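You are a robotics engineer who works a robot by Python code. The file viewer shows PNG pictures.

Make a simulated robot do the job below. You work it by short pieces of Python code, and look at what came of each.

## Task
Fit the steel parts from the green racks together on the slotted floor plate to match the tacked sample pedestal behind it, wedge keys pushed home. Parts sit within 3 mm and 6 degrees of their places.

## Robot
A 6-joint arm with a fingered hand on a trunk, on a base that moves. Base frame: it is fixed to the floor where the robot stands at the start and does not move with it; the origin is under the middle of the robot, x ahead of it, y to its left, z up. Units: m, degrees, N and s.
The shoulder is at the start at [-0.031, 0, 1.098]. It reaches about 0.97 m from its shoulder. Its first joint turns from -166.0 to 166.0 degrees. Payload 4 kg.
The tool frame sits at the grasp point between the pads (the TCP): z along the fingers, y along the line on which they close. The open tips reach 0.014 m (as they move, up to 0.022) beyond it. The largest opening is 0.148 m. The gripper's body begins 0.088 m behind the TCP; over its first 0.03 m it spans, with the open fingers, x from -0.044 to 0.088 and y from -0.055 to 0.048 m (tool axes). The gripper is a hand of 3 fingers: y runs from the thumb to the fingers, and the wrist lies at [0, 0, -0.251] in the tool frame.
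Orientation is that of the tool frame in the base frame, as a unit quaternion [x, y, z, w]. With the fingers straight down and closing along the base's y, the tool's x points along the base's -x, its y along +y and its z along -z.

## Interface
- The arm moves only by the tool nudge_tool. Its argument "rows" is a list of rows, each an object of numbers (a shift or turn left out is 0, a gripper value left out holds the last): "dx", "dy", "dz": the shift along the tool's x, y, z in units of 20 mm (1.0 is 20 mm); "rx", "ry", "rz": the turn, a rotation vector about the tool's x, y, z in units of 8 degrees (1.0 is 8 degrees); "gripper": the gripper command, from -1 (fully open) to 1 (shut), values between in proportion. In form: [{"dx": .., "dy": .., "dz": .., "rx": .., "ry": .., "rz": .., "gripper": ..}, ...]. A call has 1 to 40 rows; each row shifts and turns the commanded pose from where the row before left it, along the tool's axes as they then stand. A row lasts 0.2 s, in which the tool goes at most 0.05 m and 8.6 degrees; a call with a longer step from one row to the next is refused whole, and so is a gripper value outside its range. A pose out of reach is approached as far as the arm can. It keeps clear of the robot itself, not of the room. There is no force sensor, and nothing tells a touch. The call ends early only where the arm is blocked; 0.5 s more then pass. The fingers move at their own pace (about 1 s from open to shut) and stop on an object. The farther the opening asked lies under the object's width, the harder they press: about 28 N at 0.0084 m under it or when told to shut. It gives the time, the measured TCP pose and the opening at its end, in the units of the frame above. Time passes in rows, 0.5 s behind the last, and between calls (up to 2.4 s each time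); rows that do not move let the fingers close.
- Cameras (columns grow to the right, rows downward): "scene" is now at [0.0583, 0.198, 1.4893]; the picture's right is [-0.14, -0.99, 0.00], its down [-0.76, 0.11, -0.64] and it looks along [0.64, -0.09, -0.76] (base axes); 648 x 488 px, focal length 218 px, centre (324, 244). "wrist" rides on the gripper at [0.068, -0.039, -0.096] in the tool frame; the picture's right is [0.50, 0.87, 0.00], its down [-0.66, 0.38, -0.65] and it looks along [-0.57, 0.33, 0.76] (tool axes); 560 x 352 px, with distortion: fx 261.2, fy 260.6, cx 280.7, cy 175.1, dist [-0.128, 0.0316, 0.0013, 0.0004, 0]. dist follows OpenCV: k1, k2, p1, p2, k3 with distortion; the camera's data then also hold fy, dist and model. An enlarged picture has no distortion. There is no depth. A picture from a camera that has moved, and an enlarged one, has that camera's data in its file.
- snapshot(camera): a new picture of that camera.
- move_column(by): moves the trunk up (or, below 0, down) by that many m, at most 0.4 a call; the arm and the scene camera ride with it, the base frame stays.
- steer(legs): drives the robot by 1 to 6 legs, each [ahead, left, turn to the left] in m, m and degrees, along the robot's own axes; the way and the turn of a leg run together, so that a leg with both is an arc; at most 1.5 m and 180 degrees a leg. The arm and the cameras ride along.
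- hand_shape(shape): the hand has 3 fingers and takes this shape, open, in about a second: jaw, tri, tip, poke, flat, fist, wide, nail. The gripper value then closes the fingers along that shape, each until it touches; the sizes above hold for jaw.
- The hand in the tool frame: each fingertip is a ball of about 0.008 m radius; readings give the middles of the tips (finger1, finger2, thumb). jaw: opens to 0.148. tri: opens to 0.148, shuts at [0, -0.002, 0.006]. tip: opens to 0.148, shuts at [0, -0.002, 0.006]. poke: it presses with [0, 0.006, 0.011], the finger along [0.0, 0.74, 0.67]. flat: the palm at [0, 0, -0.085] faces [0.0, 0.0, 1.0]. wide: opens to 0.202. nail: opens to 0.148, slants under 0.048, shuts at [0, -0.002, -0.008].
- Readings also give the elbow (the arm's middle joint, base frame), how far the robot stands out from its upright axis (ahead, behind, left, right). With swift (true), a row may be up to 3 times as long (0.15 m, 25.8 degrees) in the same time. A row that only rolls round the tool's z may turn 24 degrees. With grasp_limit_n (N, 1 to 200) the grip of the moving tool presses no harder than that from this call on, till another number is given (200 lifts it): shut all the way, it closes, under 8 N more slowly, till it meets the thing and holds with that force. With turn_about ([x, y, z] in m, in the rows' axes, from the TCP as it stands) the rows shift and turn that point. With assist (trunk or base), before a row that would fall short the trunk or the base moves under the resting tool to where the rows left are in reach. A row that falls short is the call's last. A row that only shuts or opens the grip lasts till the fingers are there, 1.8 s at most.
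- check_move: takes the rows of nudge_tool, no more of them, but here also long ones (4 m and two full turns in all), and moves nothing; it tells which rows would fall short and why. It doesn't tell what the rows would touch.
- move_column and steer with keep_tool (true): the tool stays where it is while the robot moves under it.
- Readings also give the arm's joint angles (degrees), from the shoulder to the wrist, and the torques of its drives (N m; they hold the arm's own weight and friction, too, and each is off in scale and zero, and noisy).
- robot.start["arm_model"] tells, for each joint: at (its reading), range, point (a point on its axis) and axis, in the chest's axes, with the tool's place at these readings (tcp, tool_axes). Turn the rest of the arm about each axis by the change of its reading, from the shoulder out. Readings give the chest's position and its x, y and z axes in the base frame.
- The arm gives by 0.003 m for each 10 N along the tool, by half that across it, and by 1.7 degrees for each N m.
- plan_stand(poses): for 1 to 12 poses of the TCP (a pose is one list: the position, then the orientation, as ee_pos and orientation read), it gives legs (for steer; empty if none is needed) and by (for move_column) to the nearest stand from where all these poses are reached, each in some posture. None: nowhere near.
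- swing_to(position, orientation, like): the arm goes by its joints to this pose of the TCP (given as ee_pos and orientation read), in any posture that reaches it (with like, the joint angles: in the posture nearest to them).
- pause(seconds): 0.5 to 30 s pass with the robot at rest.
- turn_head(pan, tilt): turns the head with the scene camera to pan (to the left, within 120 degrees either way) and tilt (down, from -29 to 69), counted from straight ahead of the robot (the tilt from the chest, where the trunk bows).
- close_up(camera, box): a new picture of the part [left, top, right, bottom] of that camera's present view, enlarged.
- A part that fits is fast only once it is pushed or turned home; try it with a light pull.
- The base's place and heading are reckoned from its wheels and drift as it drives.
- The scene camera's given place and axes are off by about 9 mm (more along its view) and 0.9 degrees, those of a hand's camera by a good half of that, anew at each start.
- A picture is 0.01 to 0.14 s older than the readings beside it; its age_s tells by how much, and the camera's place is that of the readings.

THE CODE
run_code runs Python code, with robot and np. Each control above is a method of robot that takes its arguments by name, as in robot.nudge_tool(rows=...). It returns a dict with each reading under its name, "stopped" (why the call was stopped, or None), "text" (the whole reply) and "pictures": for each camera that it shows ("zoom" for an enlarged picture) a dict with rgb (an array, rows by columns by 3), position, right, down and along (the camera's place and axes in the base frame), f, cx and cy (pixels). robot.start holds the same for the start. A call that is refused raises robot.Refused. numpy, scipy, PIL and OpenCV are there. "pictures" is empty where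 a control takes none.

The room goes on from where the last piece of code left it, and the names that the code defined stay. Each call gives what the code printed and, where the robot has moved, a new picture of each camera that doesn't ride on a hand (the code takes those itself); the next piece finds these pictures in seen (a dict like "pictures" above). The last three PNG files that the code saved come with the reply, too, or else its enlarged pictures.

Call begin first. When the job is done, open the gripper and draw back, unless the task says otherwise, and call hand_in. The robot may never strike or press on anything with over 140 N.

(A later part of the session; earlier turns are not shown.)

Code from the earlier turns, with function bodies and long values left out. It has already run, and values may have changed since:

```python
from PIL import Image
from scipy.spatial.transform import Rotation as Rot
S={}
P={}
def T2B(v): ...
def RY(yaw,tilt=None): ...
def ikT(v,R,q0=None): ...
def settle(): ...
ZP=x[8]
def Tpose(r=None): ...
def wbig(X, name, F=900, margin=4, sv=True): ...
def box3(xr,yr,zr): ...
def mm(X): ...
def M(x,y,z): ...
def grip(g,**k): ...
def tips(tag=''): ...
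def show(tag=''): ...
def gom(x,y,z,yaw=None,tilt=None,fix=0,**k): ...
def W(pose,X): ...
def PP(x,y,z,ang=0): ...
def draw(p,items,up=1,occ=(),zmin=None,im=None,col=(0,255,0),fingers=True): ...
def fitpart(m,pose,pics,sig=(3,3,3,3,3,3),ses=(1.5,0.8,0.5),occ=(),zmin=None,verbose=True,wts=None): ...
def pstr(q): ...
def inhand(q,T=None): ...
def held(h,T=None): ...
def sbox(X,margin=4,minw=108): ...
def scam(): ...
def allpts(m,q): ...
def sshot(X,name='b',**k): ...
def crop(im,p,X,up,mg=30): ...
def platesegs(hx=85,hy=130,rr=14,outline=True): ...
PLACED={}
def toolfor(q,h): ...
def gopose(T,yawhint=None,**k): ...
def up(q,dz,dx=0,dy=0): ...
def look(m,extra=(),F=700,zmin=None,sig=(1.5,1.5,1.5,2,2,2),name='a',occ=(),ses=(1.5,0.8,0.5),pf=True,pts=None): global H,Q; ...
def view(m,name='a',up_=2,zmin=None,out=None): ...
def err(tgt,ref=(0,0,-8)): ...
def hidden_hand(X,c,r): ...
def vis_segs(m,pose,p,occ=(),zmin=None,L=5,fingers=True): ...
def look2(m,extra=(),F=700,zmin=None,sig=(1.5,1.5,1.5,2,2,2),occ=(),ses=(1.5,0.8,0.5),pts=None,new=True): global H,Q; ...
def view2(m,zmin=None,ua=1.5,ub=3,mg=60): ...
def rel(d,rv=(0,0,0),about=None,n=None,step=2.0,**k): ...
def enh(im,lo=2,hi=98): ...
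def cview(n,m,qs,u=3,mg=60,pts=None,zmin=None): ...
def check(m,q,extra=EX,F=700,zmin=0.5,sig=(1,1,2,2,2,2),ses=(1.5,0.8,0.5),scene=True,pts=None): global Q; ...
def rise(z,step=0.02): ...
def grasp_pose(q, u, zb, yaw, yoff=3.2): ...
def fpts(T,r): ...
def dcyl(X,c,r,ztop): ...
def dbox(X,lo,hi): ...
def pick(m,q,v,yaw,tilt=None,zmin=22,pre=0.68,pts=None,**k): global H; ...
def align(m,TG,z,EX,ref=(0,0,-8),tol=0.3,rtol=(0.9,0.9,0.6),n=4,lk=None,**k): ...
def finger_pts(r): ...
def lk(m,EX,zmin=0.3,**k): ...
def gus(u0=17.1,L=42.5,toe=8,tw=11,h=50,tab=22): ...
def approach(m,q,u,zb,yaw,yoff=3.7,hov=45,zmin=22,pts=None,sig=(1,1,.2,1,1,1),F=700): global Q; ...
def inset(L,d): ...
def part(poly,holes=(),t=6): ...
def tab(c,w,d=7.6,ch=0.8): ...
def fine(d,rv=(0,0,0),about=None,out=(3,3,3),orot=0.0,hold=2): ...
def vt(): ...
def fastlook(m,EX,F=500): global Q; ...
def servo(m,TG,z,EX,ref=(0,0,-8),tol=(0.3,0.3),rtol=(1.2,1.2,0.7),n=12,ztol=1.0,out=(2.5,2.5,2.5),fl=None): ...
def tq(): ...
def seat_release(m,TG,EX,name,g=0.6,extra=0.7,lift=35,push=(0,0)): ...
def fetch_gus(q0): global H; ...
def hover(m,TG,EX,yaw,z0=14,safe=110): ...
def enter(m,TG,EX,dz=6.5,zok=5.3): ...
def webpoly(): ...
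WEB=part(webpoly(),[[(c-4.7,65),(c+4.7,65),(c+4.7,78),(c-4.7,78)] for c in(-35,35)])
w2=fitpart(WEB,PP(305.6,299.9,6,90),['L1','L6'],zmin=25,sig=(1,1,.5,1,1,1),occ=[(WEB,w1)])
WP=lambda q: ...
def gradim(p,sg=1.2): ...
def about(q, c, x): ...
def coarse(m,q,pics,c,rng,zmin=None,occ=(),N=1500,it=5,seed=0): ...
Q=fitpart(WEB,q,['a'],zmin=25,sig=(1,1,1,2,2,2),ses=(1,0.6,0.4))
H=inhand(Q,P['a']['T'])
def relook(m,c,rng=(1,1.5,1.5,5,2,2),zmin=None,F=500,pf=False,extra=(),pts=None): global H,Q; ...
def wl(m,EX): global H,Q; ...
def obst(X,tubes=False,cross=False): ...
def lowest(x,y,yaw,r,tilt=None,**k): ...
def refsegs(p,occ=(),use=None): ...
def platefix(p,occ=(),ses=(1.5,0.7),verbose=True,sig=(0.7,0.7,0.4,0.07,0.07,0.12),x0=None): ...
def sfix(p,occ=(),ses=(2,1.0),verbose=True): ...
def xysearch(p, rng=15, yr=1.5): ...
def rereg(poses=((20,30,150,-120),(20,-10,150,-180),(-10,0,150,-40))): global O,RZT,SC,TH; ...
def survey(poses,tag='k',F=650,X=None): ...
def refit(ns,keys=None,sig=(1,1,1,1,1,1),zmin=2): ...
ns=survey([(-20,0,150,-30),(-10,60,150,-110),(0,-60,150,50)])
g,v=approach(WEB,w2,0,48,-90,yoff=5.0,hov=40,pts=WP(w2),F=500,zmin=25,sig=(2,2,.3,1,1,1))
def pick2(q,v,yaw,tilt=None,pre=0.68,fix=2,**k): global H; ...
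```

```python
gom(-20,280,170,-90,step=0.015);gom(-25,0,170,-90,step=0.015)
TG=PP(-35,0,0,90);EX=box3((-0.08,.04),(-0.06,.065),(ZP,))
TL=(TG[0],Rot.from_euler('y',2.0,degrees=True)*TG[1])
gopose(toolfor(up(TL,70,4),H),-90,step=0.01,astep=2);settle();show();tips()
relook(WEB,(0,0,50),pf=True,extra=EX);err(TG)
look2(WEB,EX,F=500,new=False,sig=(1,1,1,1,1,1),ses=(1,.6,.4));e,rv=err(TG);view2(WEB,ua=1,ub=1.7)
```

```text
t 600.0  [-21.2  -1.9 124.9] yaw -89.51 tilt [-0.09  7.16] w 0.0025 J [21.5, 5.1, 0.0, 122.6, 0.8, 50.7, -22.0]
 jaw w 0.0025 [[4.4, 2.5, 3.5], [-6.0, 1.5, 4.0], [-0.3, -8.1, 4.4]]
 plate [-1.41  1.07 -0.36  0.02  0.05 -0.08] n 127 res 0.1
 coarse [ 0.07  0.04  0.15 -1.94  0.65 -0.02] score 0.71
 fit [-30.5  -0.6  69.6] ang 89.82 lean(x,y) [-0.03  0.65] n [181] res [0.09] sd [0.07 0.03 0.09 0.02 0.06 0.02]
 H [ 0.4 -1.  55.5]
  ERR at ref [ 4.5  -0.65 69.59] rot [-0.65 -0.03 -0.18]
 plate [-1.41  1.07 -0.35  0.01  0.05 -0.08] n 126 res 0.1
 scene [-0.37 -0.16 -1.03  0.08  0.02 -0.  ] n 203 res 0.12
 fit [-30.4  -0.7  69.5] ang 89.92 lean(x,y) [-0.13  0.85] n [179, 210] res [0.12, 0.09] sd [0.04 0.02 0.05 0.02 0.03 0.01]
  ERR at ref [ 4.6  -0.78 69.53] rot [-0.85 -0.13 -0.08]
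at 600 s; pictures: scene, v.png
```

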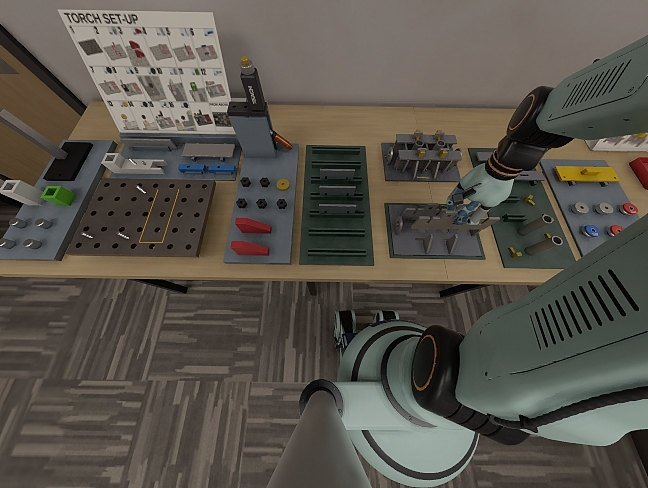

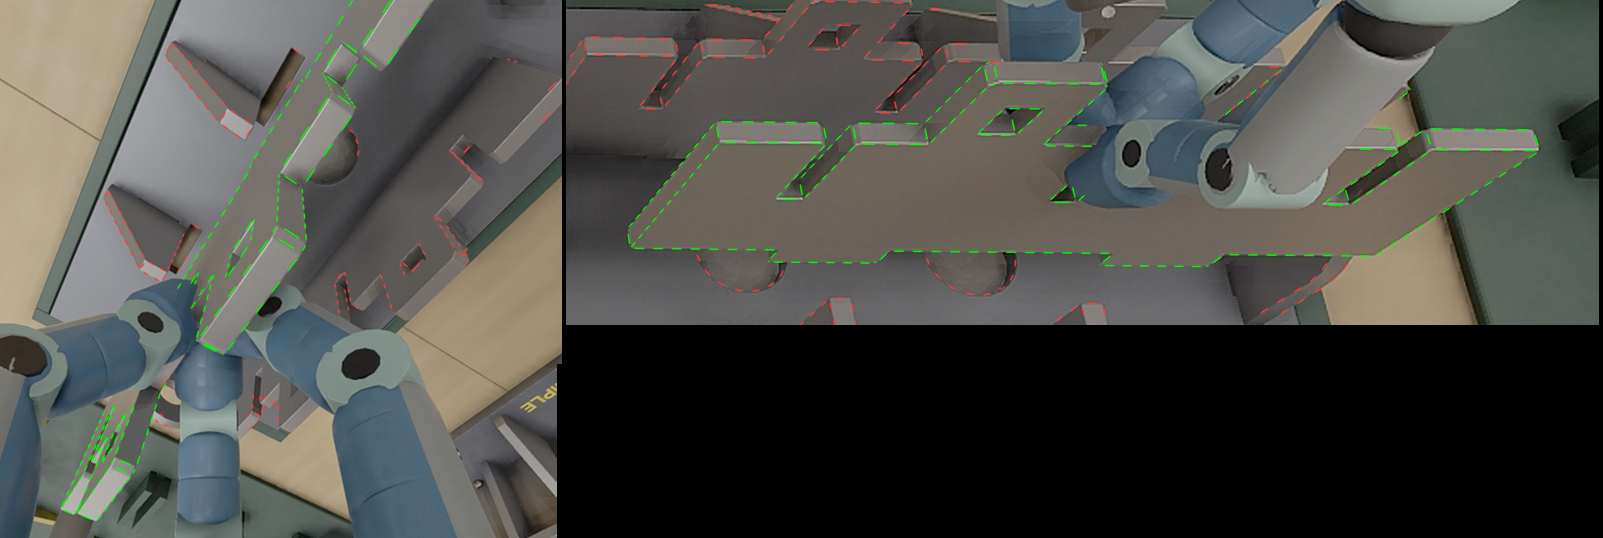

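```python
rel([-1.0,0.7,0],[0.8,1.3,0.1],W(Q,(0,0,-8)))
rel([0,0,-57],step=4);show();tips()
relook(WEB,(0,0,50),pf=True,extra=EX,rng=(1,1,1,3,1,1));err(TG)
TL=(TG[0],Rot.from_euler('y',1.0,degrees=True)*TG[1])
servo(WEB,TL,10.3,EX,tol=(0.25,0.35),rtol=(0.6,0.8,0.2),out=(2.5,2.5,2.5),fl=wl,n=14)
look2(WEB,EX,F=500,sig=(1,1,1,1,1,1),ses=(1,.6,.4));err(TG);view2(WEB,ua=1,ub=1.7)
```

```text
t 604.2  [-20.4  -1.3  67.4] yaw -88.89 tilt [0.85 8.64] w 0.0025 J [21.1, 12.7, 0.0, 124.0, 1.4, 43.4, -22.8]
 jaw w 0.0025 [[4.4, 2.5, 3.5], [-6.0, 1.5, 4.0], [-0.3, -8.1, 4.4]]
 plate [-1.43  0.86 -0.49 -0.03  0.08 -0.01] n 137 res 0.09
 coarse [ 0.04 -0.    0.43 -0.46  0.11 -0.16] score 0.7
 fit [-30.9   0.7  12.1] ang 90.43 lean(x,y) [ 1.08 -0.25] n [177] res [0.09] sd [0.06 0.03 0.11 0.02 0.06 0.02]
 H [ 0.4 -0.6 55.5]
  ERR at ref [ 3.96  0.76 12.11] rot [0.25 1.08 0.43]
    [-30.9   0.7  11.9] ang 90.43 lean(x,y) [ 1.05 -0.23]
    [-34.2   1.   10.1] ang 89.91 lean(x,y) [ 0.96 -0.24]
    [-34.3  -0.8  10.1] ang 89.83 lean(x,y) [ 0.92 -0.3 ]
    [-34.7   0.1   9.3] ang 89.79 lean(x,y) [ 0.81 -0.54]
    [-35.2  -0.   10.2] ang 89.77 lean(x,y) [ 0.98 -0.01]
    [-35.1  -0.    9.7] ang 90.31 lean(x,y) [ 0.97 -0.  ]
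    [-34.8  -0.2  10. ] ang 89.75 lean(x,y) [ 0.88 -0.08]
    [-35.2   1.1  10.1] ang 90.31 lean(x,y) [ 0.67 -0.13]
    [-34.3   0.6  10.3] ang 89.81 lean(x,y) [ 0.61 -0.12]
    [-34.2  -0.9  10.7] ang 89.82 lean(x,y) [0.55 0.02]
    [-35.    0.2   9.9] ang 90.36 lean(x,y) [ 0.37 -0.02]
    [-35.1   0.9  11. ] ang 89.78 lean(x,y) [ 0.25 -0.09]
    [-35.4  -1.1  10.7] ang 90.15 lean(x,y) [ 0.95 -0.01]
    [-35.5  -0.7   9.4] ang 90.18 lean(x,y) [ 0.92 -0.05]
 servo 13 False [-0.45 -0.72  9.41] [ 0.05 -0.08  0.18]
 plate [-1.36  1.2  -0.47 -0.08  0.06 -0.07] n 143 res 0.09
 scene [ 0.18 -0.35 -0.77  0.05 -0.01  0.04] n 206 res 0.16
 fit [-35.3  -0.9   9.7] ang 90.23 lean(x,y) [0.84 0.07] n [170, 191] res [0.12, 0.11] sd [0.04 0.03 0.06 0.03 0.03 0.01]
  ERR at ref [-0.45 -0.86  9.74] rot [-0.07  0.84  0.23]
at 619 s; pictures: scene, v.png
```

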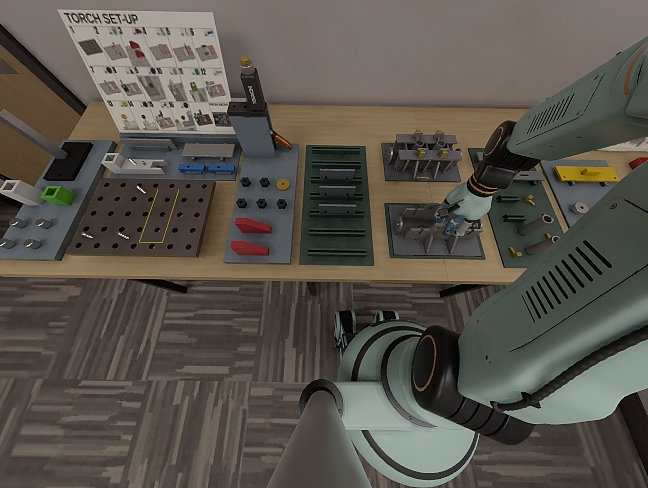

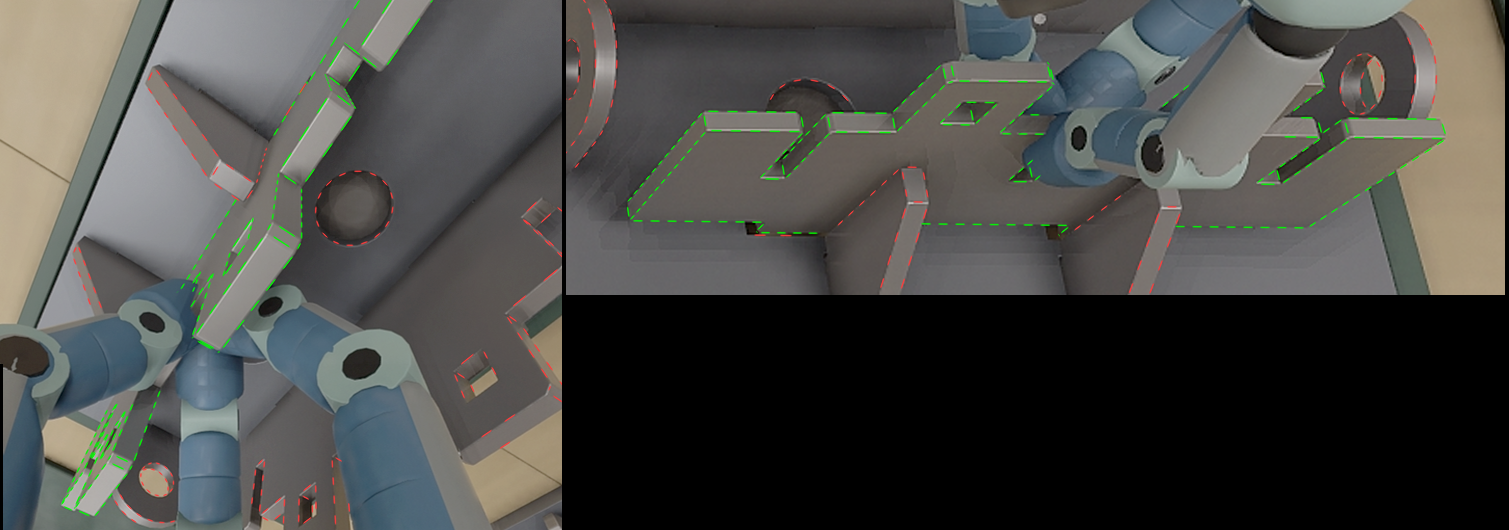

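```python
ok=servo(WEB,TL,10.0,EX,tol=(0.22,0.5),rtol=(0.6,0.9,0.3),out=(2.5,2.5,2.5),fl=wl,n=14)
if ok:
    t0=tq();rel([0,0,-5.5],step=0.8);show();print(t0,tq());tips()
    relook(WEB,(0,0,50),pf=True,extra=EX,rng=(1,1,3,3,3,1),zmin=0.3);err(TG);view(WEB,up_=1.2,zmin=0)
```

```text
[-35.5  -0.7   9.5] ang 90.18 lean(x,y) [ 0.93 -0.05]
    [-35.4  -0.1  10.6] ang 90.29 lean(x,y) [1.   0.09]
    [-34.7   1.1  10.4] ang 89.81 lean(x,y) [0.86 0.07]
    [-34.5   0.8   9.6] ang 89.73 lean(x,y) [ 0.87 -0.04]
    [-35.3  -1.2   9.7] ang 90.34 lean(x,y) [0.76 0.02]
    [-34.8   0.4   9.7] ang 89.67 lean(x,y) [ 0.61 -0.01]
    [-35.3  -0.2  10. ] ang 89.77 lean(x,y) [0.54 0.07]
    [-34.8   0.5   9.9] ang 89.82 lean(x,y) [ 0.57 -0.  ]
    [-34.7  -0.5  10.3] ang 89.83 lean(x,y) [0.57 0.02]
    [-34.7  -0.5   9.9] ang 89.82 lean(x,y) [ 0.47 -0.02]
    [-35.1  -0.2   9.7] ang 89.81 lean(x,y) [0.41 0.01]
 servo 10 True [-0.01 -0.24  9.7 ] [-0.01 -0.59 -0.19]
 t 632.2  [-25.4  -2.   60.9] yaw -89.55 tilt [0.45 9.31] w 0.0015 J [21.0, 13.3, 0.0, 124.7, 0.5, 42.6, -21.4]
[-16.56  -5.3 ] [-16.43  -5.18]
 jaw w 0.0015 [[4.3, 1.6, 5.3], [-4.5, 2.2, 4.5], [-0.3, -8.1, 4.4]]
 plate [-1.2   1.12 -0.42 -0.08  0.04 -0.01] n 126 res 0.1
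 coarse [-0.32 -0.03 -0.15 -0.14  0.19  0.02] score 0.68
 fit [-35.3  -0.8   4.3] ang 89.78 lean(x,y) [0.39 0.38] n [155] res [0.09] sd [0.06 0.04 0.08 0.03 0.05 0.02]
 H [-0.2  0.6 56.8]
  ERR at ref [-0.34 -0.83  4.33] rot [-0.38  0.39 -0.22]
at 632 s; pictures: scene, a.png
```

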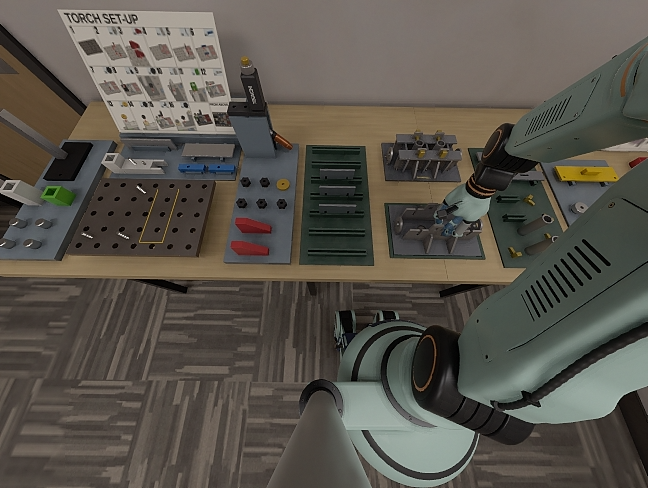

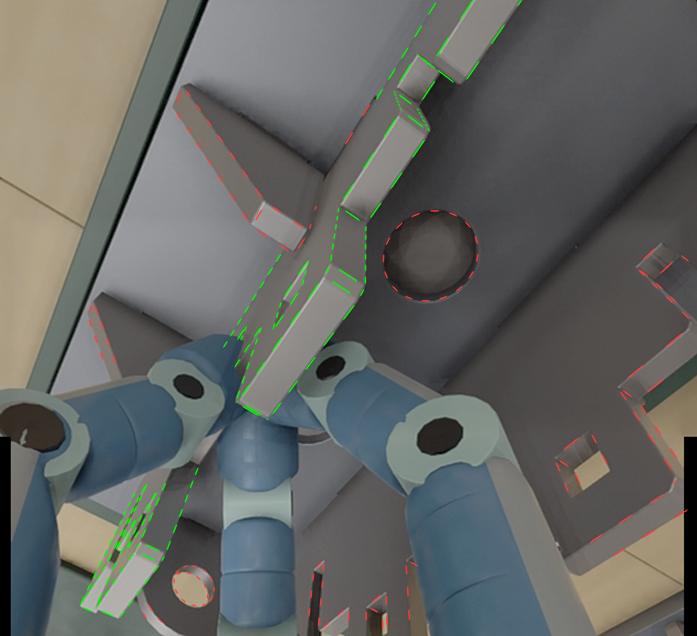

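```python
rel([0.2,0.4,-5.8],step=0.8);show();print(tq());wl(WEB,EX)
t,R=Tpose();X=fpts((t,R),23);print('clear far web',min(dbox(X,[32,-49,0],[38,49,90]).min(),dbox(X,[32,-100,0],[38,100,60]).min())-8)
grip(0.62);settle();tips();rel([0,0,60],step=5)
PLACED['webN']=(WEB,TG)
rise(150);gom(0,0,150,-90);grip(-1)
ns=survey([(-20,0,160,-30),(-10,60,160,-110),(0,-60,160,50)])
USE=['lug','g']
for n in ns: platefix(n,sig=(1.5,1.5,.4,.07,.07,.12))
refit(ns,['webF','webN'],zmin=5)
USE=None
Image.fromarray(draw('k0',list(PLACED.values())[-2:],1.3,occ=list(PLACED.values()),zmin=1)).save('e1.png')
```

```text
t 634.3  [-24.8  -1.8  56.1] yaw -89.55 tilt [0.42 9.24] w 0.0015 J [20.9, 13.9, 0.0, 124.8, 0.5, 41.8, -21.3]
[-16.03  -4.84]
    [-34.9   0.5  -0.2] ang 89.76 lean(x,y) [ 0.25 -0.04]
clear far web 15.699956159330778
 jaw w 0.0282 [[18.9, 10.6, 5.7], [-18.5, 11.7, 6.1], [-0.4, -21.5, 5.7]]
 plate [ 0.01  0.38 -0.29 -0.02  0.06  0.11] n 143 res 0.13
 plate [-0.94  1.01 -0.48  0.01  0.03 -0.09] n 191 res 0.12
 plate [-0.53  0.61 -0.09 -0.02 -0.03 -0.06] n 188 res 0.11
webF fit [34.9 -0.4 -0.4] ang 89.87 lean(x,y) [ 0.   -0.05] n [233, 209, 211] res [0.18, 0.09, 0.1] sd [0.03 0.03 0.04 0.03 0.03 0.01]
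webN fit [-34.4   0.1  -0. ] ang 89.90 lean(x,y) [-0.11  0.09] n [222, 187, 185] res [0.16, 0.19, 0.18] sd [0.04 0.03 0.04 0.03 0.03 0.01]
at 655 s; pictures: scene, e1.png
```

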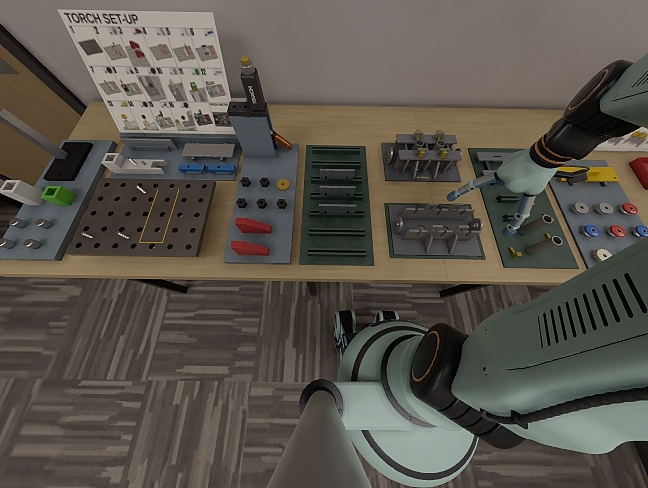

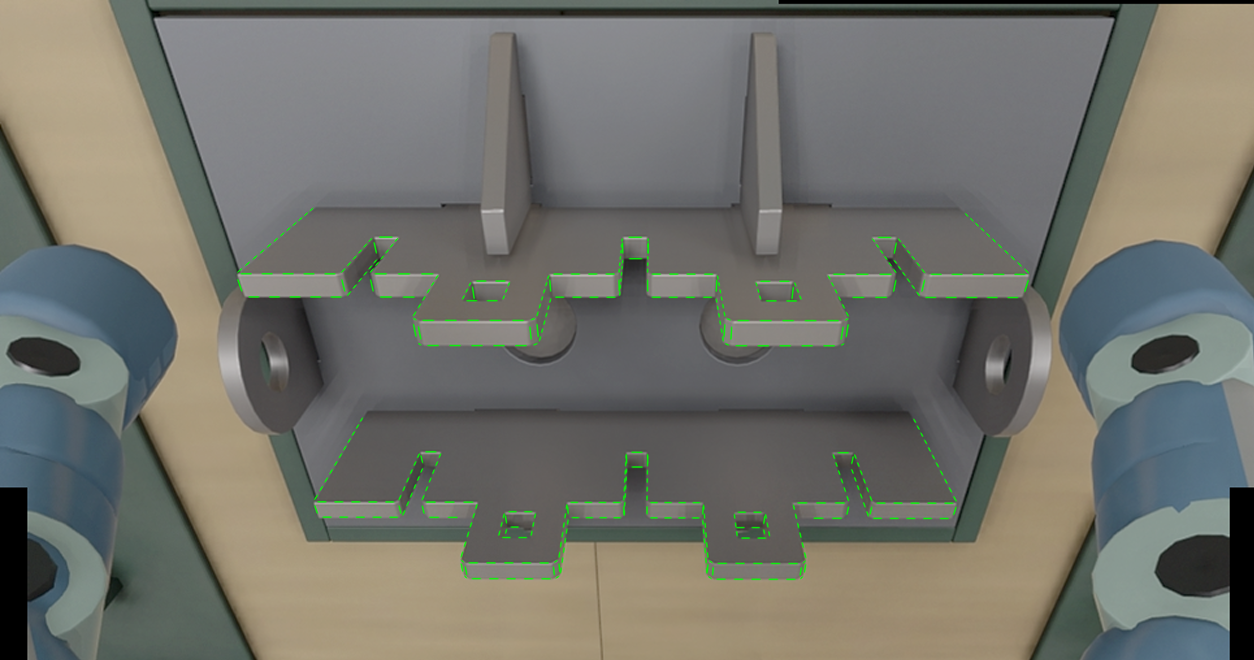

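```python
def xpoly(ch=0.8):
    def sl(c): return [(c-3.5-ch,0),(c-3.5,ch),(c-3.5,30.5),(c+3.5,30.5),(c+3.5,ch),(c+3.5+ch,0)]
    return [(-55,0)]+sl(-35)+sl(35)+[(55,0),(55,60),(-55,60)]
XP=part(xpoly())
XR=[PP(x,300.1,-2,90) for x in(45.4,110.3,175.7)]
def fetch_x(q0,zb=52):
    global H
    rise(150);grip(0.56);gom(40,200,160,-90)
    g,v=approach(XP,q0,0,zb,-90,yoff=3.3,hov=40,F=500,zmin=22,sig=(2,2,.3,1,1,1));print(mm(v))
    assert np.linalg.norm(g[0]-q0[0])<0.003
    pick2(g,v,-90)
    rel([0,0,30],step=4);tips();rel([0,0,90],step=9)
    relook(XP,(0,0,zb),rng=(1,2.5,2,6,2,2),F=600)
gom(0,0,160,-60)
fetch_x(XR[0]);view(XP,up_=1.5);show()
b=sshot(allpts(XP,Q));Image.fromarray(cview('b',XP,[Q],2.5,40)).save('v1.png')
```

```text
t 667.5  [ 48.4 301.6  95.8] yaw -89.83 tilt [0.28 0.29] w 0.032 J [-23.2, 14.2, 0.0, 114.3, -4.5, 43.6, 26.5]
 fit [ 46.7 299.7  -2.3] ang 89.95 lean(x,y) [ 0.12 -0.44] n [65] res [0.03] sd [0.3  0.34 0.25 0.31 0.27 0.08]
[ 50.1 299.3  55.7]
at grasp t 670.3  [ 49.5 299.1  56.1] yaw -89.78 tilt [0.09 0.13] w 0.032 J [-22.7, 18.4, 0.0, 115.9, -5.4, 37.7, 27.0]
 jaw w 0.0144 [[3.0, 3.8, 3.9], [-7.4, 4.2, 2.2], [-0.4, -12.5, 3.8]]
 jaw w 0.0143 [[2.3, 3.4, 3.8], [-8.4, 4.1, 1.8], [0.2, -13.5, 3.1]]
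 coarse [-0.94  1.94 -0.65 -0.35  1.19 -1.95] score 0.8
 fit [ 45.4 297.5 117.9] ang 87.89 lean(x,y) [0.12 0.47] n [93] res [0.04] sd [0.08 0.05 0.16 0.05 0.08 0.04]
 H [-1.5 -4.7 58.3]
 t 677.9  [ 50.2 299.  176.3] yaw -89.84 tilt [0.11 0.15] w 0.0143 J [-23.6, 7.2, 0.0, 109.0, -4.1, 55.8, 26.0]
at 678 s; pictures: scene, a.png, v1.png
```

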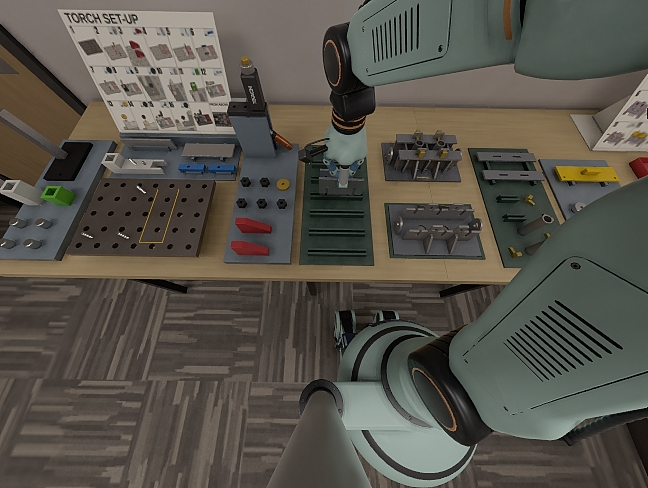

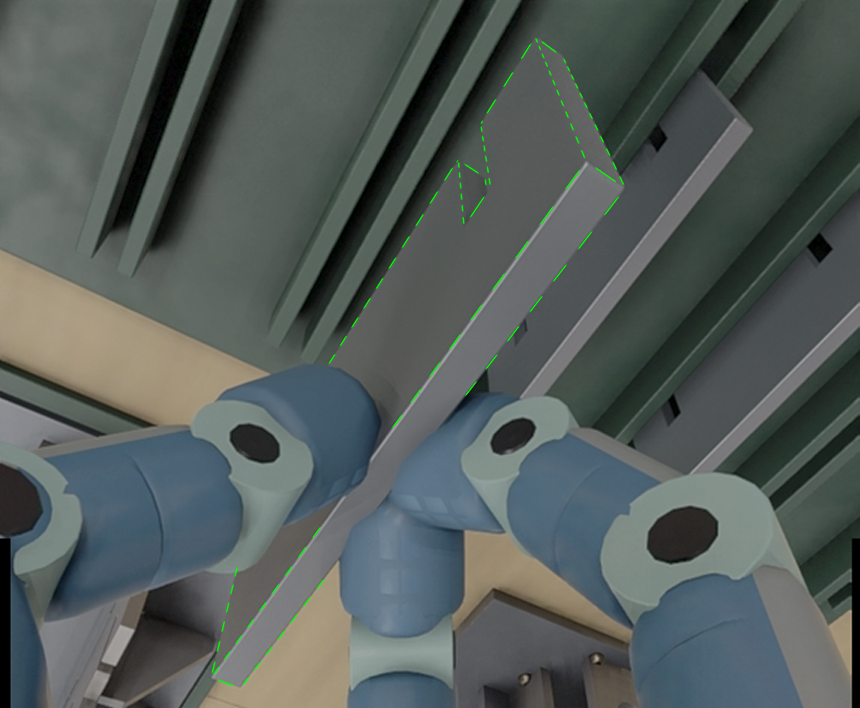

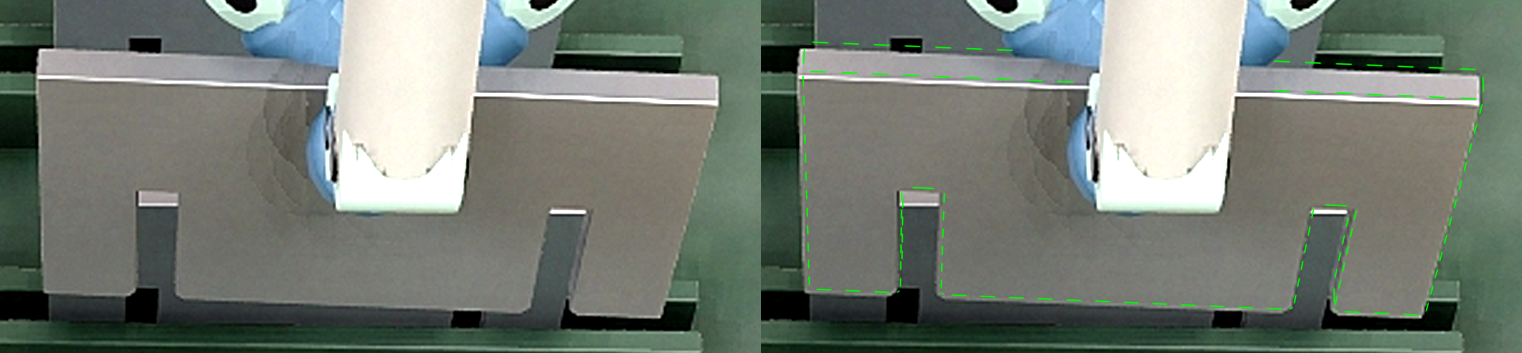

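```python
def xtarget(u,flip):
    a=W(PLACED['webN'][1],(u,0,45))[0];b=W(PLACED['webF'][1],(u,0,45))[0];c=mm((a+b)/2)
    return PP(c[0],c[1],-0.2,np.degrees(np.arctan2(b[1]-a[1],b[0]-a[0]))+(180 if flip else 0))
TG=xtarget(70,True);print(pstr(TG));EX=box3((-0.04,.04),(0.02,.11),(ZP+.06,))
USE=['web']
gom(0,150,180,-45,step=0.015,astep=5);gom(0,73,180,0,step=0.015,astep=5)
gopose(toolfor(up(TG,68),H),0,step=0.008);settle();show();tips()
relook(XP,(0,0,52),pf=True,extra=EX,F=600);err(TG,(0,0,0))
look2(XP,EX,new=False,sig=(1,1,1,1,1,1),ses=(1,.6,.4));err(TG,(0,0,0));view2(XP,ua=1.2,ub=2)
```

```text
[ 0.3 69.9 -0.2] ang 179.54 lean(x,y) [0. 0.]
 t 685.4  [ -0.1  73.8 125.6] yaw 1.75 tilt [-0.25  0.71] w 0.0143 J [9.9, 1.1, 0.0, 127.0, 1.7, 43.8, -102.3]
 jaw w 0.0143 [[2.3, 3.4, 3.8], [-8.5, 2.7, 1.6], [0.2, -13.5, 3.1]]
 plate [-0.8   0.4   0.32 -0.05  0.07  0.06] n 108 res 0.17
 coarse [ 0.01  0.08 -0.07  0.13  0.43 -0.8 ] score 0.73
 fit [ 0.  68.8 67.6] ang 178.78 lean(x,y) [0.08 0.55] n [95] res [0.07] sd [0.08 0.05 0.16 0.05 0.09 0.04]
 H [-1.6 -5.1 58.3]
  ERR at ref [-0.27 -1.08 67.81] rot [-0.55  0.08 -0.76]
 plate [-0.82  0.4   0.34 -0.04  0.07  0.07] n 106 res 0.17
 scene [ 0.04 -0.29  0.23  0.03 -0.03  0.06] n 263 res 0.11
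 fit [-0.1 68.7 67.9] ang 178.77 lean(x,y) [0.12 0.59] n [95, 85] res [0.09, 0.09] sd [0.04 0.03 0.06 0.04 0.06 0.03]
  ERR at ref [-0.35 -1.19 68.07] rot [-0.59  0.12 -0.77]
at 685 s; pictures: scene, v.png
```

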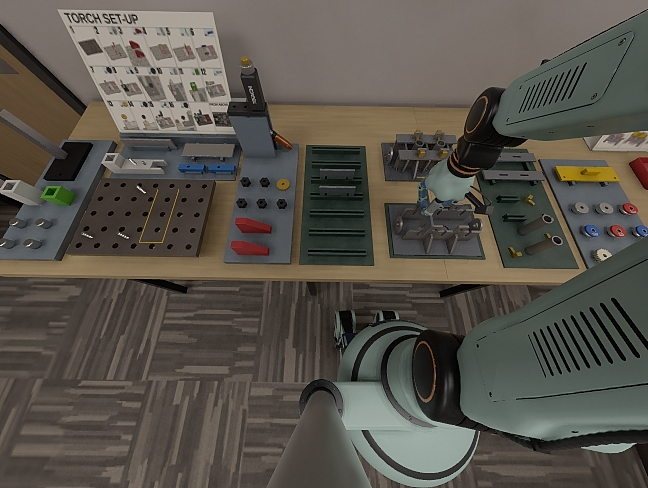

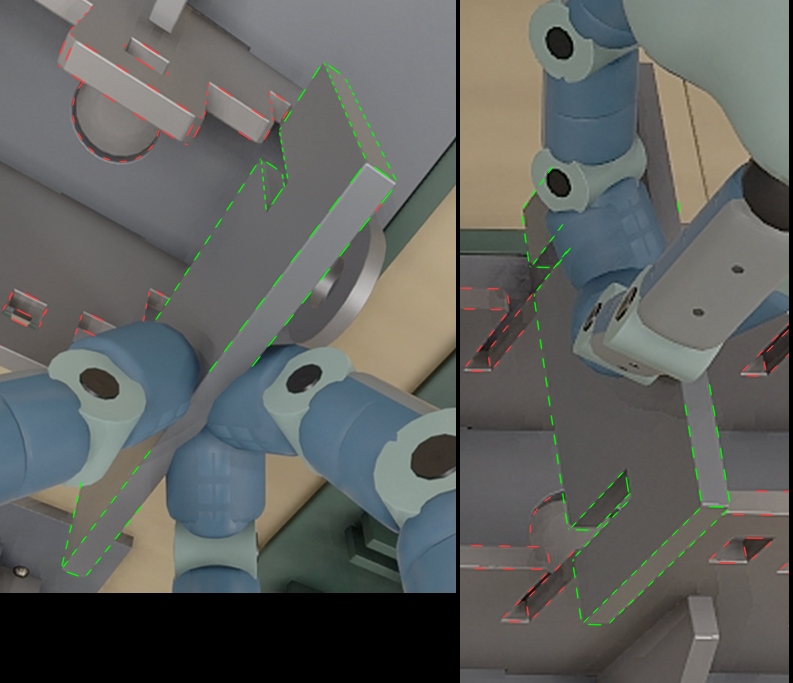

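```python
def wl(m,EX,verbose=False):
    global H,Q
    q=held(H);p=wbig(np.r_[allpts(m,q),EX],'a',420,sv=False);platefix(p,[(m,q)],verbose=False,sig=(1.2,1.2,.5,.07,.07,.12));q=held(H,p['T'])
    Q=fitpart(m,q,[p],zmin=0.3,sig=(.7,.7,.4,1.5,1,1),ses=(1.5,0.7,0.4),occ=list(PLACED.values()),verbose=False);H=inhand(Q,p['T'])
    if verbose: print('   ',pstr(Q))
ok=servo(XP,TG,63,EX,ref=(0,0,0),tol=(0.35,0.35),rtol=(0.6,0.6,0.4),fl=wl,n=14)
t0=tq();rel([0,0,-8],step=1);wl(XP,EX,True);print(t0,tq());err(TG,(0,0,0))
if mm(Q[0])[2]<57:
    rel([0,0,-22],step=2);wl(XP,EX,True);print(tq());err(TG,(0,0,0));err(TG,(0,0,30))
view(XP,up_=1.5)
```

```text
servo 1 True [-0.24  0.13 63.52] [-0.04  0.08 -0.33]
    [-0.3 70.1 56.2] ang 179.21 lean(x,y) [0.05 0.04]
[-12.16  -5.94] [-12.86  -5.68]
  ERR at ref [-0.56  0.2  56.4 ] rot [-0.04  0.05 -0.33]
    [-1.2 70.1 34. ] ang 179.15 lean(x,y) [0.12 0.09]
[-13.75  -5.3 ]
  ERR at ref [-1.48  0.21 34.17] rot [-0.09  0.12 -0.39]
  ERR at ref [-1.42  0.25 34.17] rot [-0.09  0.12 -0.39]
at 691 s; pictures: scene, a.png
```

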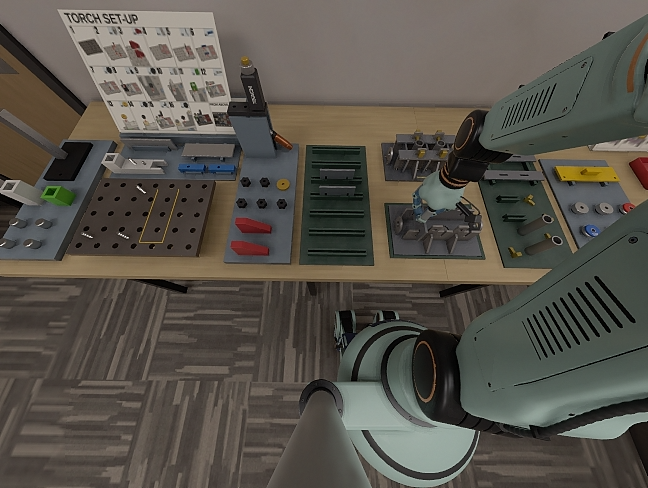

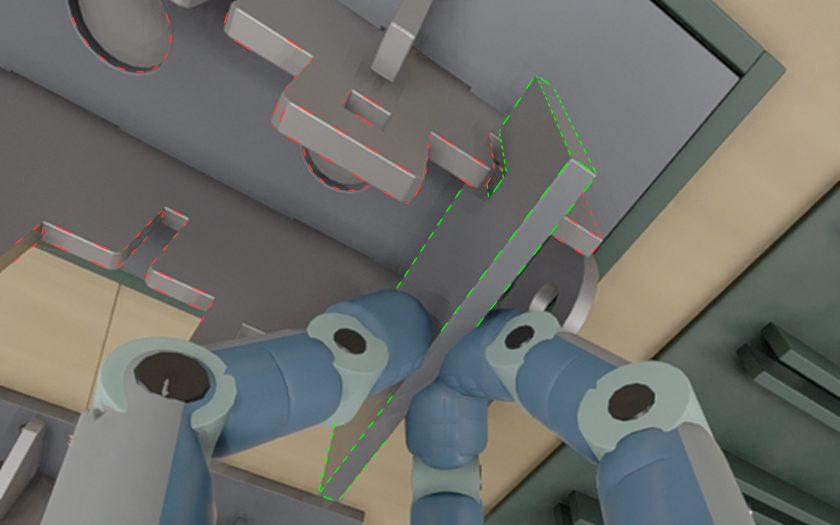

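```python
ok=servo(XP,TG,33,EX,ref=(0,0,0),tol=(0.35,0.5),rtol=(0.8,0.8,0.7),fl=wl,n=10,out=(-1.5,0,1.5),ztol=1.5)
t0=tq();rel([0,0,-8],step=1);wl(XP,EX,True);print(t0,tq());err(TG,(0,0,0));show();tips()
view(XP,up_=1.5)
```

```text
servo 5 True [-0.17  0.19 34.04] [-0.1   0.19 -0.4 ]
    [ 0.2 69.9 25. ] ang 179.39 lean(x,y) [-0.55  0.63]
[-13.84  -5.05] [-13.14  -5.09]
  ERR at ref [-0.07  0.01 25.18] rot [-0.63 -0.55 -0.15]
 t 699.0  [-0.4 74.5 83.3] yaw 2.28 tilt [0.21 0.66] w 0.0143 J [9.9, 6.1, 0.0, 129.4, 2.7, 36.5, -103.8]
 jaw w 0.0143 [[1.7, 3.7, 3.5], [-8.5, 2.7, 1.6], [0.2, -13.5, 3.1]]
at 699 s; pictures: scene, a.png
```

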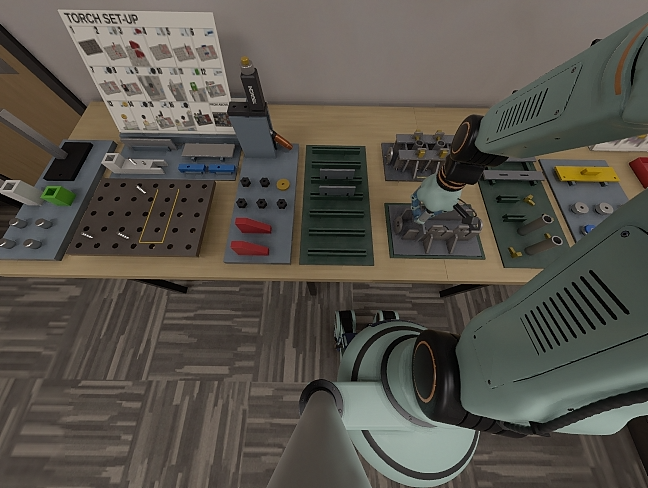

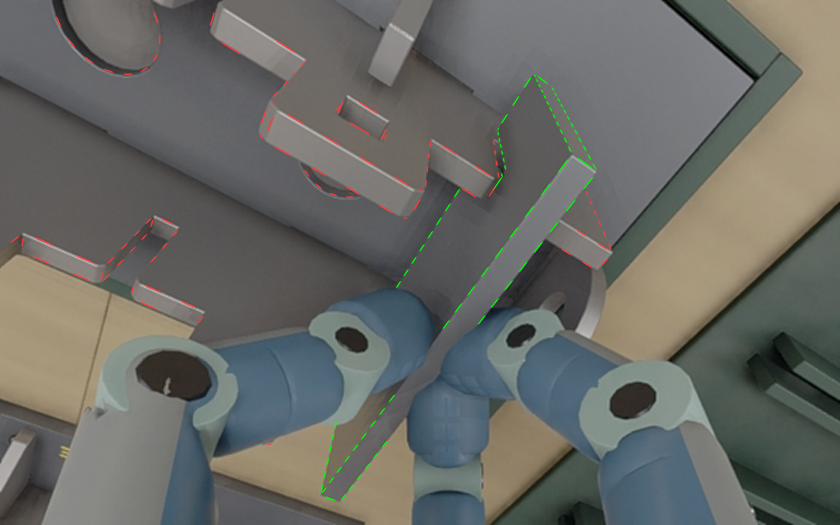

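```python
def down_to(m,EX,zend,stp=8):
    while True:
        z=mm(Q[0])[2]
        if z<zend+0.7: return True
        d=min(stp,z-zend);rel([0,0,-d],step=1.5);wl(m,EX,True);print('   tq',tq())
        if mm(Q[0])[2]>z-d*0.5+0.5: print('not following');return False
ok=down_to(XP,EX,0.0)
if ok:
    rel([0,0,-1.0],step=1);show();print(tq())
    grip(0.68);settle();tips();rel([0,0,45],step=5)
    check(XP,TG,EX,F=500);view2(XP,ua=1.2,ub=2,zmin=0);PLACED['xL']=(XP,Q)
```

```text
[ 0.3 69.8 16.8] ang 179.38 lean(x,y) [0.09 0.52]
   tq [-14.17  -4.87]
    [ 0.4 69.7  9.3] ang 179.37 lean(x,y) [-0.43  0.62]
   tq [-13.57  -4.65]
    [ 0.7 69.8  2.1] ang 179.43 lean(x,y) [-0.58  0.36]
   tq [-13.99  -4.23]
    [ 0.4 69.9 -0.9] ang 179.34 lean(x,y) [-0.2   0.28]
   tq [-13.57  -4.21]
 t 705.7  [-0.1 74.4 57.6] yaw 2.31 tilt [0.28 0.68] w 0.0142 J [9.8, 9.5, 0.0, 130.4, 3.1, 32.1, -104.2]
[-13.77  -4.08]
 jaw w 0.0189 [[5.5, 5.4, 3.4], [-11.1, 4.4, 2.2], [0.2, -14.5, 4.0]]
 plate [-1.22  0.66 -0.08  0.01  0.09  0.13] n 87 res 0.13
 scene [-0.15  0.01  0.76  0.01 -0.03  0.04] n 197 res 0.09
 fit [ 0.2 69.7 -1. ] ang 179.49 lean(x,y) [0.11 0.02] n [59, 59] res [0.05, 0.06] sd [0.05 0.06 0.08 0.06 0.08 0.04]
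at 710 s; pictures: scene, v.png
```

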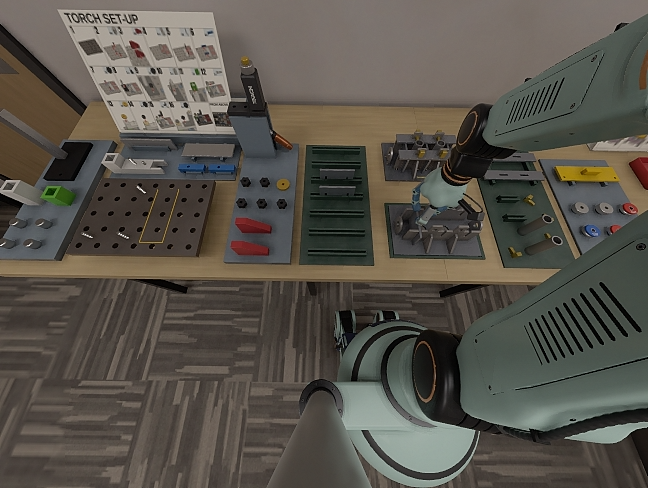

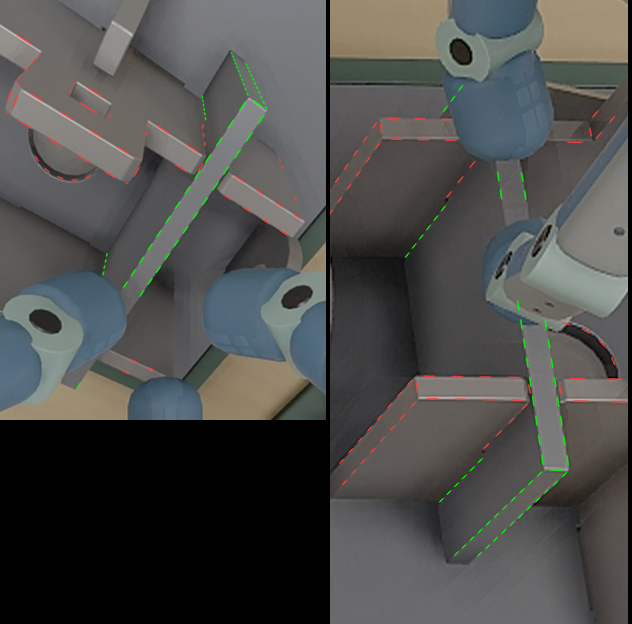

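```python
tips()
def place_x_stage1(u,flip,yaw):
    global TG,EX
    TG=xtarget(u,flip);print(pstr(TG));EX=box3((-0.04,.04),((u-45)/1000,(u+45)/1000),(ZP+.06,))
    gom(0,150,182,(yaw-90)/2,step=0.015,astep=5);gom(0,u,182,yaw,step=0.015,astep=5)
    gopose(toolfor(up(TG,68 if u else 72),H),yaw,step=0.008);settle();show();tips()
    relook(XP,(0,0,52),pf=True,extra=EX,F=600);err(TG,(0,0,0))
    look2(XP,EX,new=False,sig=(1,1,1,1,1,1),ses=(1,.6,.4));err(TG,(0,0,0));view2(XP,ua=1.2,ub=2)
def place_x_stage2():
    ok=servo(XP,TG,63,EX,ref=(0,0,0),tol=(0.35,0.35),rtol=(0.6,0.6,0.4),fl=wl,n=14)
    t0=tq();rel([0,0,-8],step=1);wl(XP,EX,True);print(t0,tq())
    if mm(Q[0])[2]>57.5: return False
    rel([0,0,-(mm(Q[0])[2]-34)],step=2);wl(XP,EX,True);print(tq());e,rv=err(TG,(0,0,0))
    if abs(e[0])>0.4: servo(XP,TG,33,EX,ref=(0,0,0),tol=(0.35,0.6),rtol=(0.8,0.8,0.7),fl=wl,n=10,out=(np.sign(e[0])*1.5,0,1.5),ztol=1.5)
    t0=tq();rel([0,0,-8],step=1);wl(XP,EX,True);print(t0,tq());show();tips()
    return mm(Q[0])[2]<28
fetch_x(XR[1]);place_x_stage1(-70,False,-180)
```

```text
jaw w 0.0245 [[17.4, 10.2, 5.0], [-17.3, 9.3, 4.9], [-0.3, -18.7, 6.2]]
 t 718.3  [114.1 299.7  97.5] yaw -89.83 tilt [ 0.48 -0.02] w 0.0338 J [-19.9, 21.0, 0.0, 101.9, -3.4, 48.6, 22.2]
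 fit [112.4 298.6  -2. ] ang 89.77 lean(x,y) [-0.18 -0.05] n [51] res [0.03] sd [0.27 0.28 0.28 0.27 0.25 0.09]
[115.5 298.6  56. ]
at grasp t 720.9  [115.8 297.8  55.8] yaw -89.81 tilt [-0.01  0.09] w 0.0338 J [-19.6, 25.1, 0.0, 103.1, -4.3, 43.6, 22.8]
 jaw w 0.0066 [[4.4, 4.6, 4.7], [-5.7, 3.8, 4.2], [0.3, -12.2, 4.8]]
 jaw w 0.0065 [[4.4, 4.6, 4.7], [-4.7, 4.2, 4.1], [0.3, -12.2, 4.8]]
 coarse [ 0.22 -0.05 -0.68 -0.56  0.04 -0.26] score 0.8
 fit [111.  299.3 119.2] ang 89.52 lean(x,y) [-0.58 -0.11] n [94] res [0.04] sd [0.07 0.05 0.16 0.05 0.07 0.04]
 H [ 0.8 -3.5 57.7]
[  0.1 -70.1  -0.2] ang -0.46 lean(x,y) [0. 0.]
 t 737.8  [ -1.2 -74.4 127.6] yaw -179.73 tilt [0.41 0.02] w 0.0062 J [32.4, 8.0, 0.0, 118.3, 7.0, 46.6, 53.3]
 jaw w 0.0062 [[4.4, 4.6, 4.7], [-4.7, 4.2, 4.1], [0.3, -12.2, 4.8]]
 plate [-1.48  1.03  0.29  0.04 -0.04  0.06] n 94 res 0.16
 coarse [ 0.25  0.27  0.98 -0.24  0.57 -0.09] score 0.86
 fit [ -2.1 -69.2  70. ] ang -0.53 lean(x,y) [ 0.24 -0.11] n [95] res [0.08] sd [0.08 0.05 0.17 0.05 0.08 0.04]
 H [ 0.6 -3.7 58. ]
  ERR at ref [-2.16  0.86 70.2 ] rot [ 0.11  0.24 -0.07]
 plate [-1.48  1.03  0.29  0.04 -0.04  0.06] n 94 res 0.16
 scene [ 0.32 -0.3   0.29  0.01 -0.03  0.08] n 299 res 0.12
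 fit [ -2.  -69.3  70.1] ang -0.51 lean(x,y) [0.07 0.03] n [95, 111] res [0.1, 0.08] sd [0.04 0.03 0.06 0.04 0.05 0.03]
  ERR at ref [-2.11  0.79 70.29] rot [-0.03  0.07 -0.05]
at 738 s; pictures: scene, v.png
```

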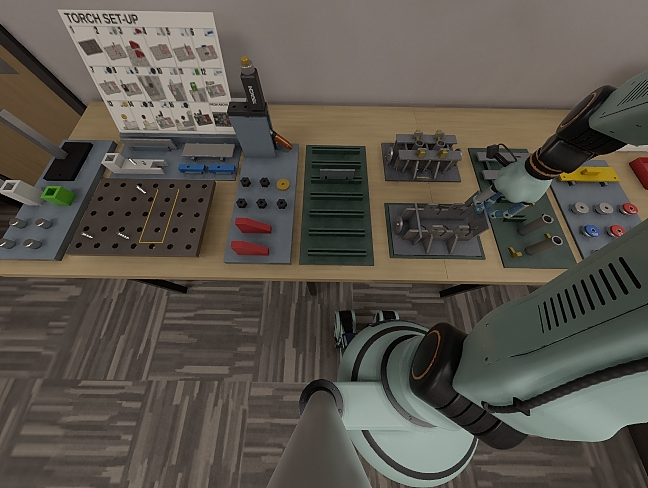

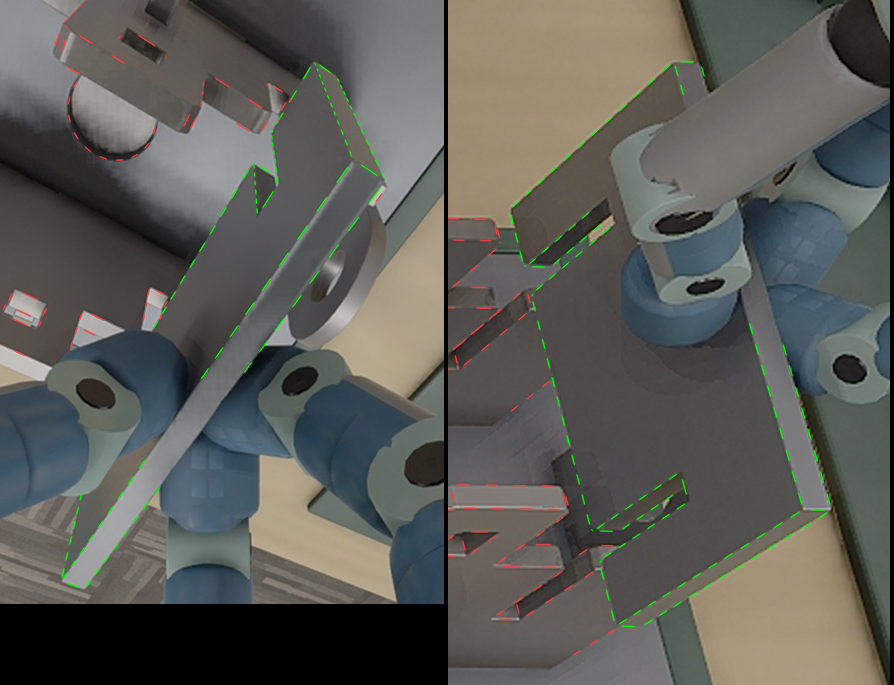

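```python
O=T2B([0.0011,-0.0007,0])
def release(g=0.6):
    grip(g);settle();tips()
    r=np.linalg.norm(np.array(S['r']['fingertips'])[:,:2],axis=1)*1000
    if r.min()<17: settle();tips()
ok=place_x_stage2() and down_to(XP,EX,0.0)
if ok:
    rel([0,0,-1.0],step=1);show();print(tq())
    release(0.63);rel([0,0,45],step=5)
    check(XP,TG,EX,F=500);view2(XP,ua=1.2,ub=2,zmin=0);PLACED['xR']=(XP,Q)
else: view(XP,up_=1.5)
```

```text
servo 9 True [ 0.12 -0.13 62.95] [ 0.21  0.17 -0.08]
    [  1.1 -70.6  55. ] ang -0.61 lean(x,y) [ 0.18 -0.25]
[-15.23  -5.78] [-15.45  -5.77]
    [  0.8 -70.4  34.1] ang -0.59 lean(x,y) [ 0.43 -0.28]
[-16.25  -5.68]
  ERR at ref [ 0.67 -0.25 34.32] rot [ 0.28  0.43 -0.13]
 servo 3 True [-0.08 -0.46 32.8 ] [ 0.36  0.41 -0.13]
    [  0.1 -69.7  24.7] ang -0.66 lean(x,y) [ 0.59 -0.22]
[-15.71  -5.54] [-16.    -5.25]
 t 757.9  [  0.1 -74.9  82.6] yaw -179.76 tilt [0.39 0.04] w 0.0062 J [31.8, 13.0, 0.0, 120.2, 7.8, 39.7, 52.7]
 jaw w 0.0062 [[4.4, 4.6, 4.7], [-4.7, 4.2, 4.1], [0.3, -12.2, 4.8]]
    [ -0.  -70.   16.1] ang -0.53 lean(x,y) [ 0.22 -0.29]
   tq [-16.19  -5.21]
    [  0.2 -70.2   8.9] ang -0.61 lean(x,y) [-0.12 -0.28]
   tq [-15.76  -5.34]
    [ -0.1 -69.7   1.7] ang -0.62 lean(x,y) [ 0.47 -0.07]
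   tq [-16.47  -4.97]
    [ -0.1 -69.7  -0.4] ang -0.62 lean(x,y) [ 0.44 -0.16]
   tq [-16.44  -5.22]
 t 764.7  [ -0.5 -74.6  56.7] yaw -179.73 tilt [0.41 0.05] w 0.0062 J [31.5, 16.0, 0.0, 121.2, 8.5, 35.8, 52.1]
[-15.96  -5.01]
 jaw w 0.0288 [[15.5, 10.7, 5.2], [-16.5, 10.9, 5.1], [-0.6, -21.9, 6.9]]
 plate [-0.03  0.28  0.56  0.01 -0.04  0.05] n 108 res 0.15
 scene [-0.05 -0.03  0.37  0.02 -0.02  0.05] n 287 res 0.11
 fit [ -0.1 -69.8  -0.4] ang -0.58 lean(x,y) [0.11 0.03] n [67, 65] res [0.06, 0.04] sd [0.06 0.06 0.09 0.08 0.07 0.05]
at 769 s; pictures: scene, v.png
```

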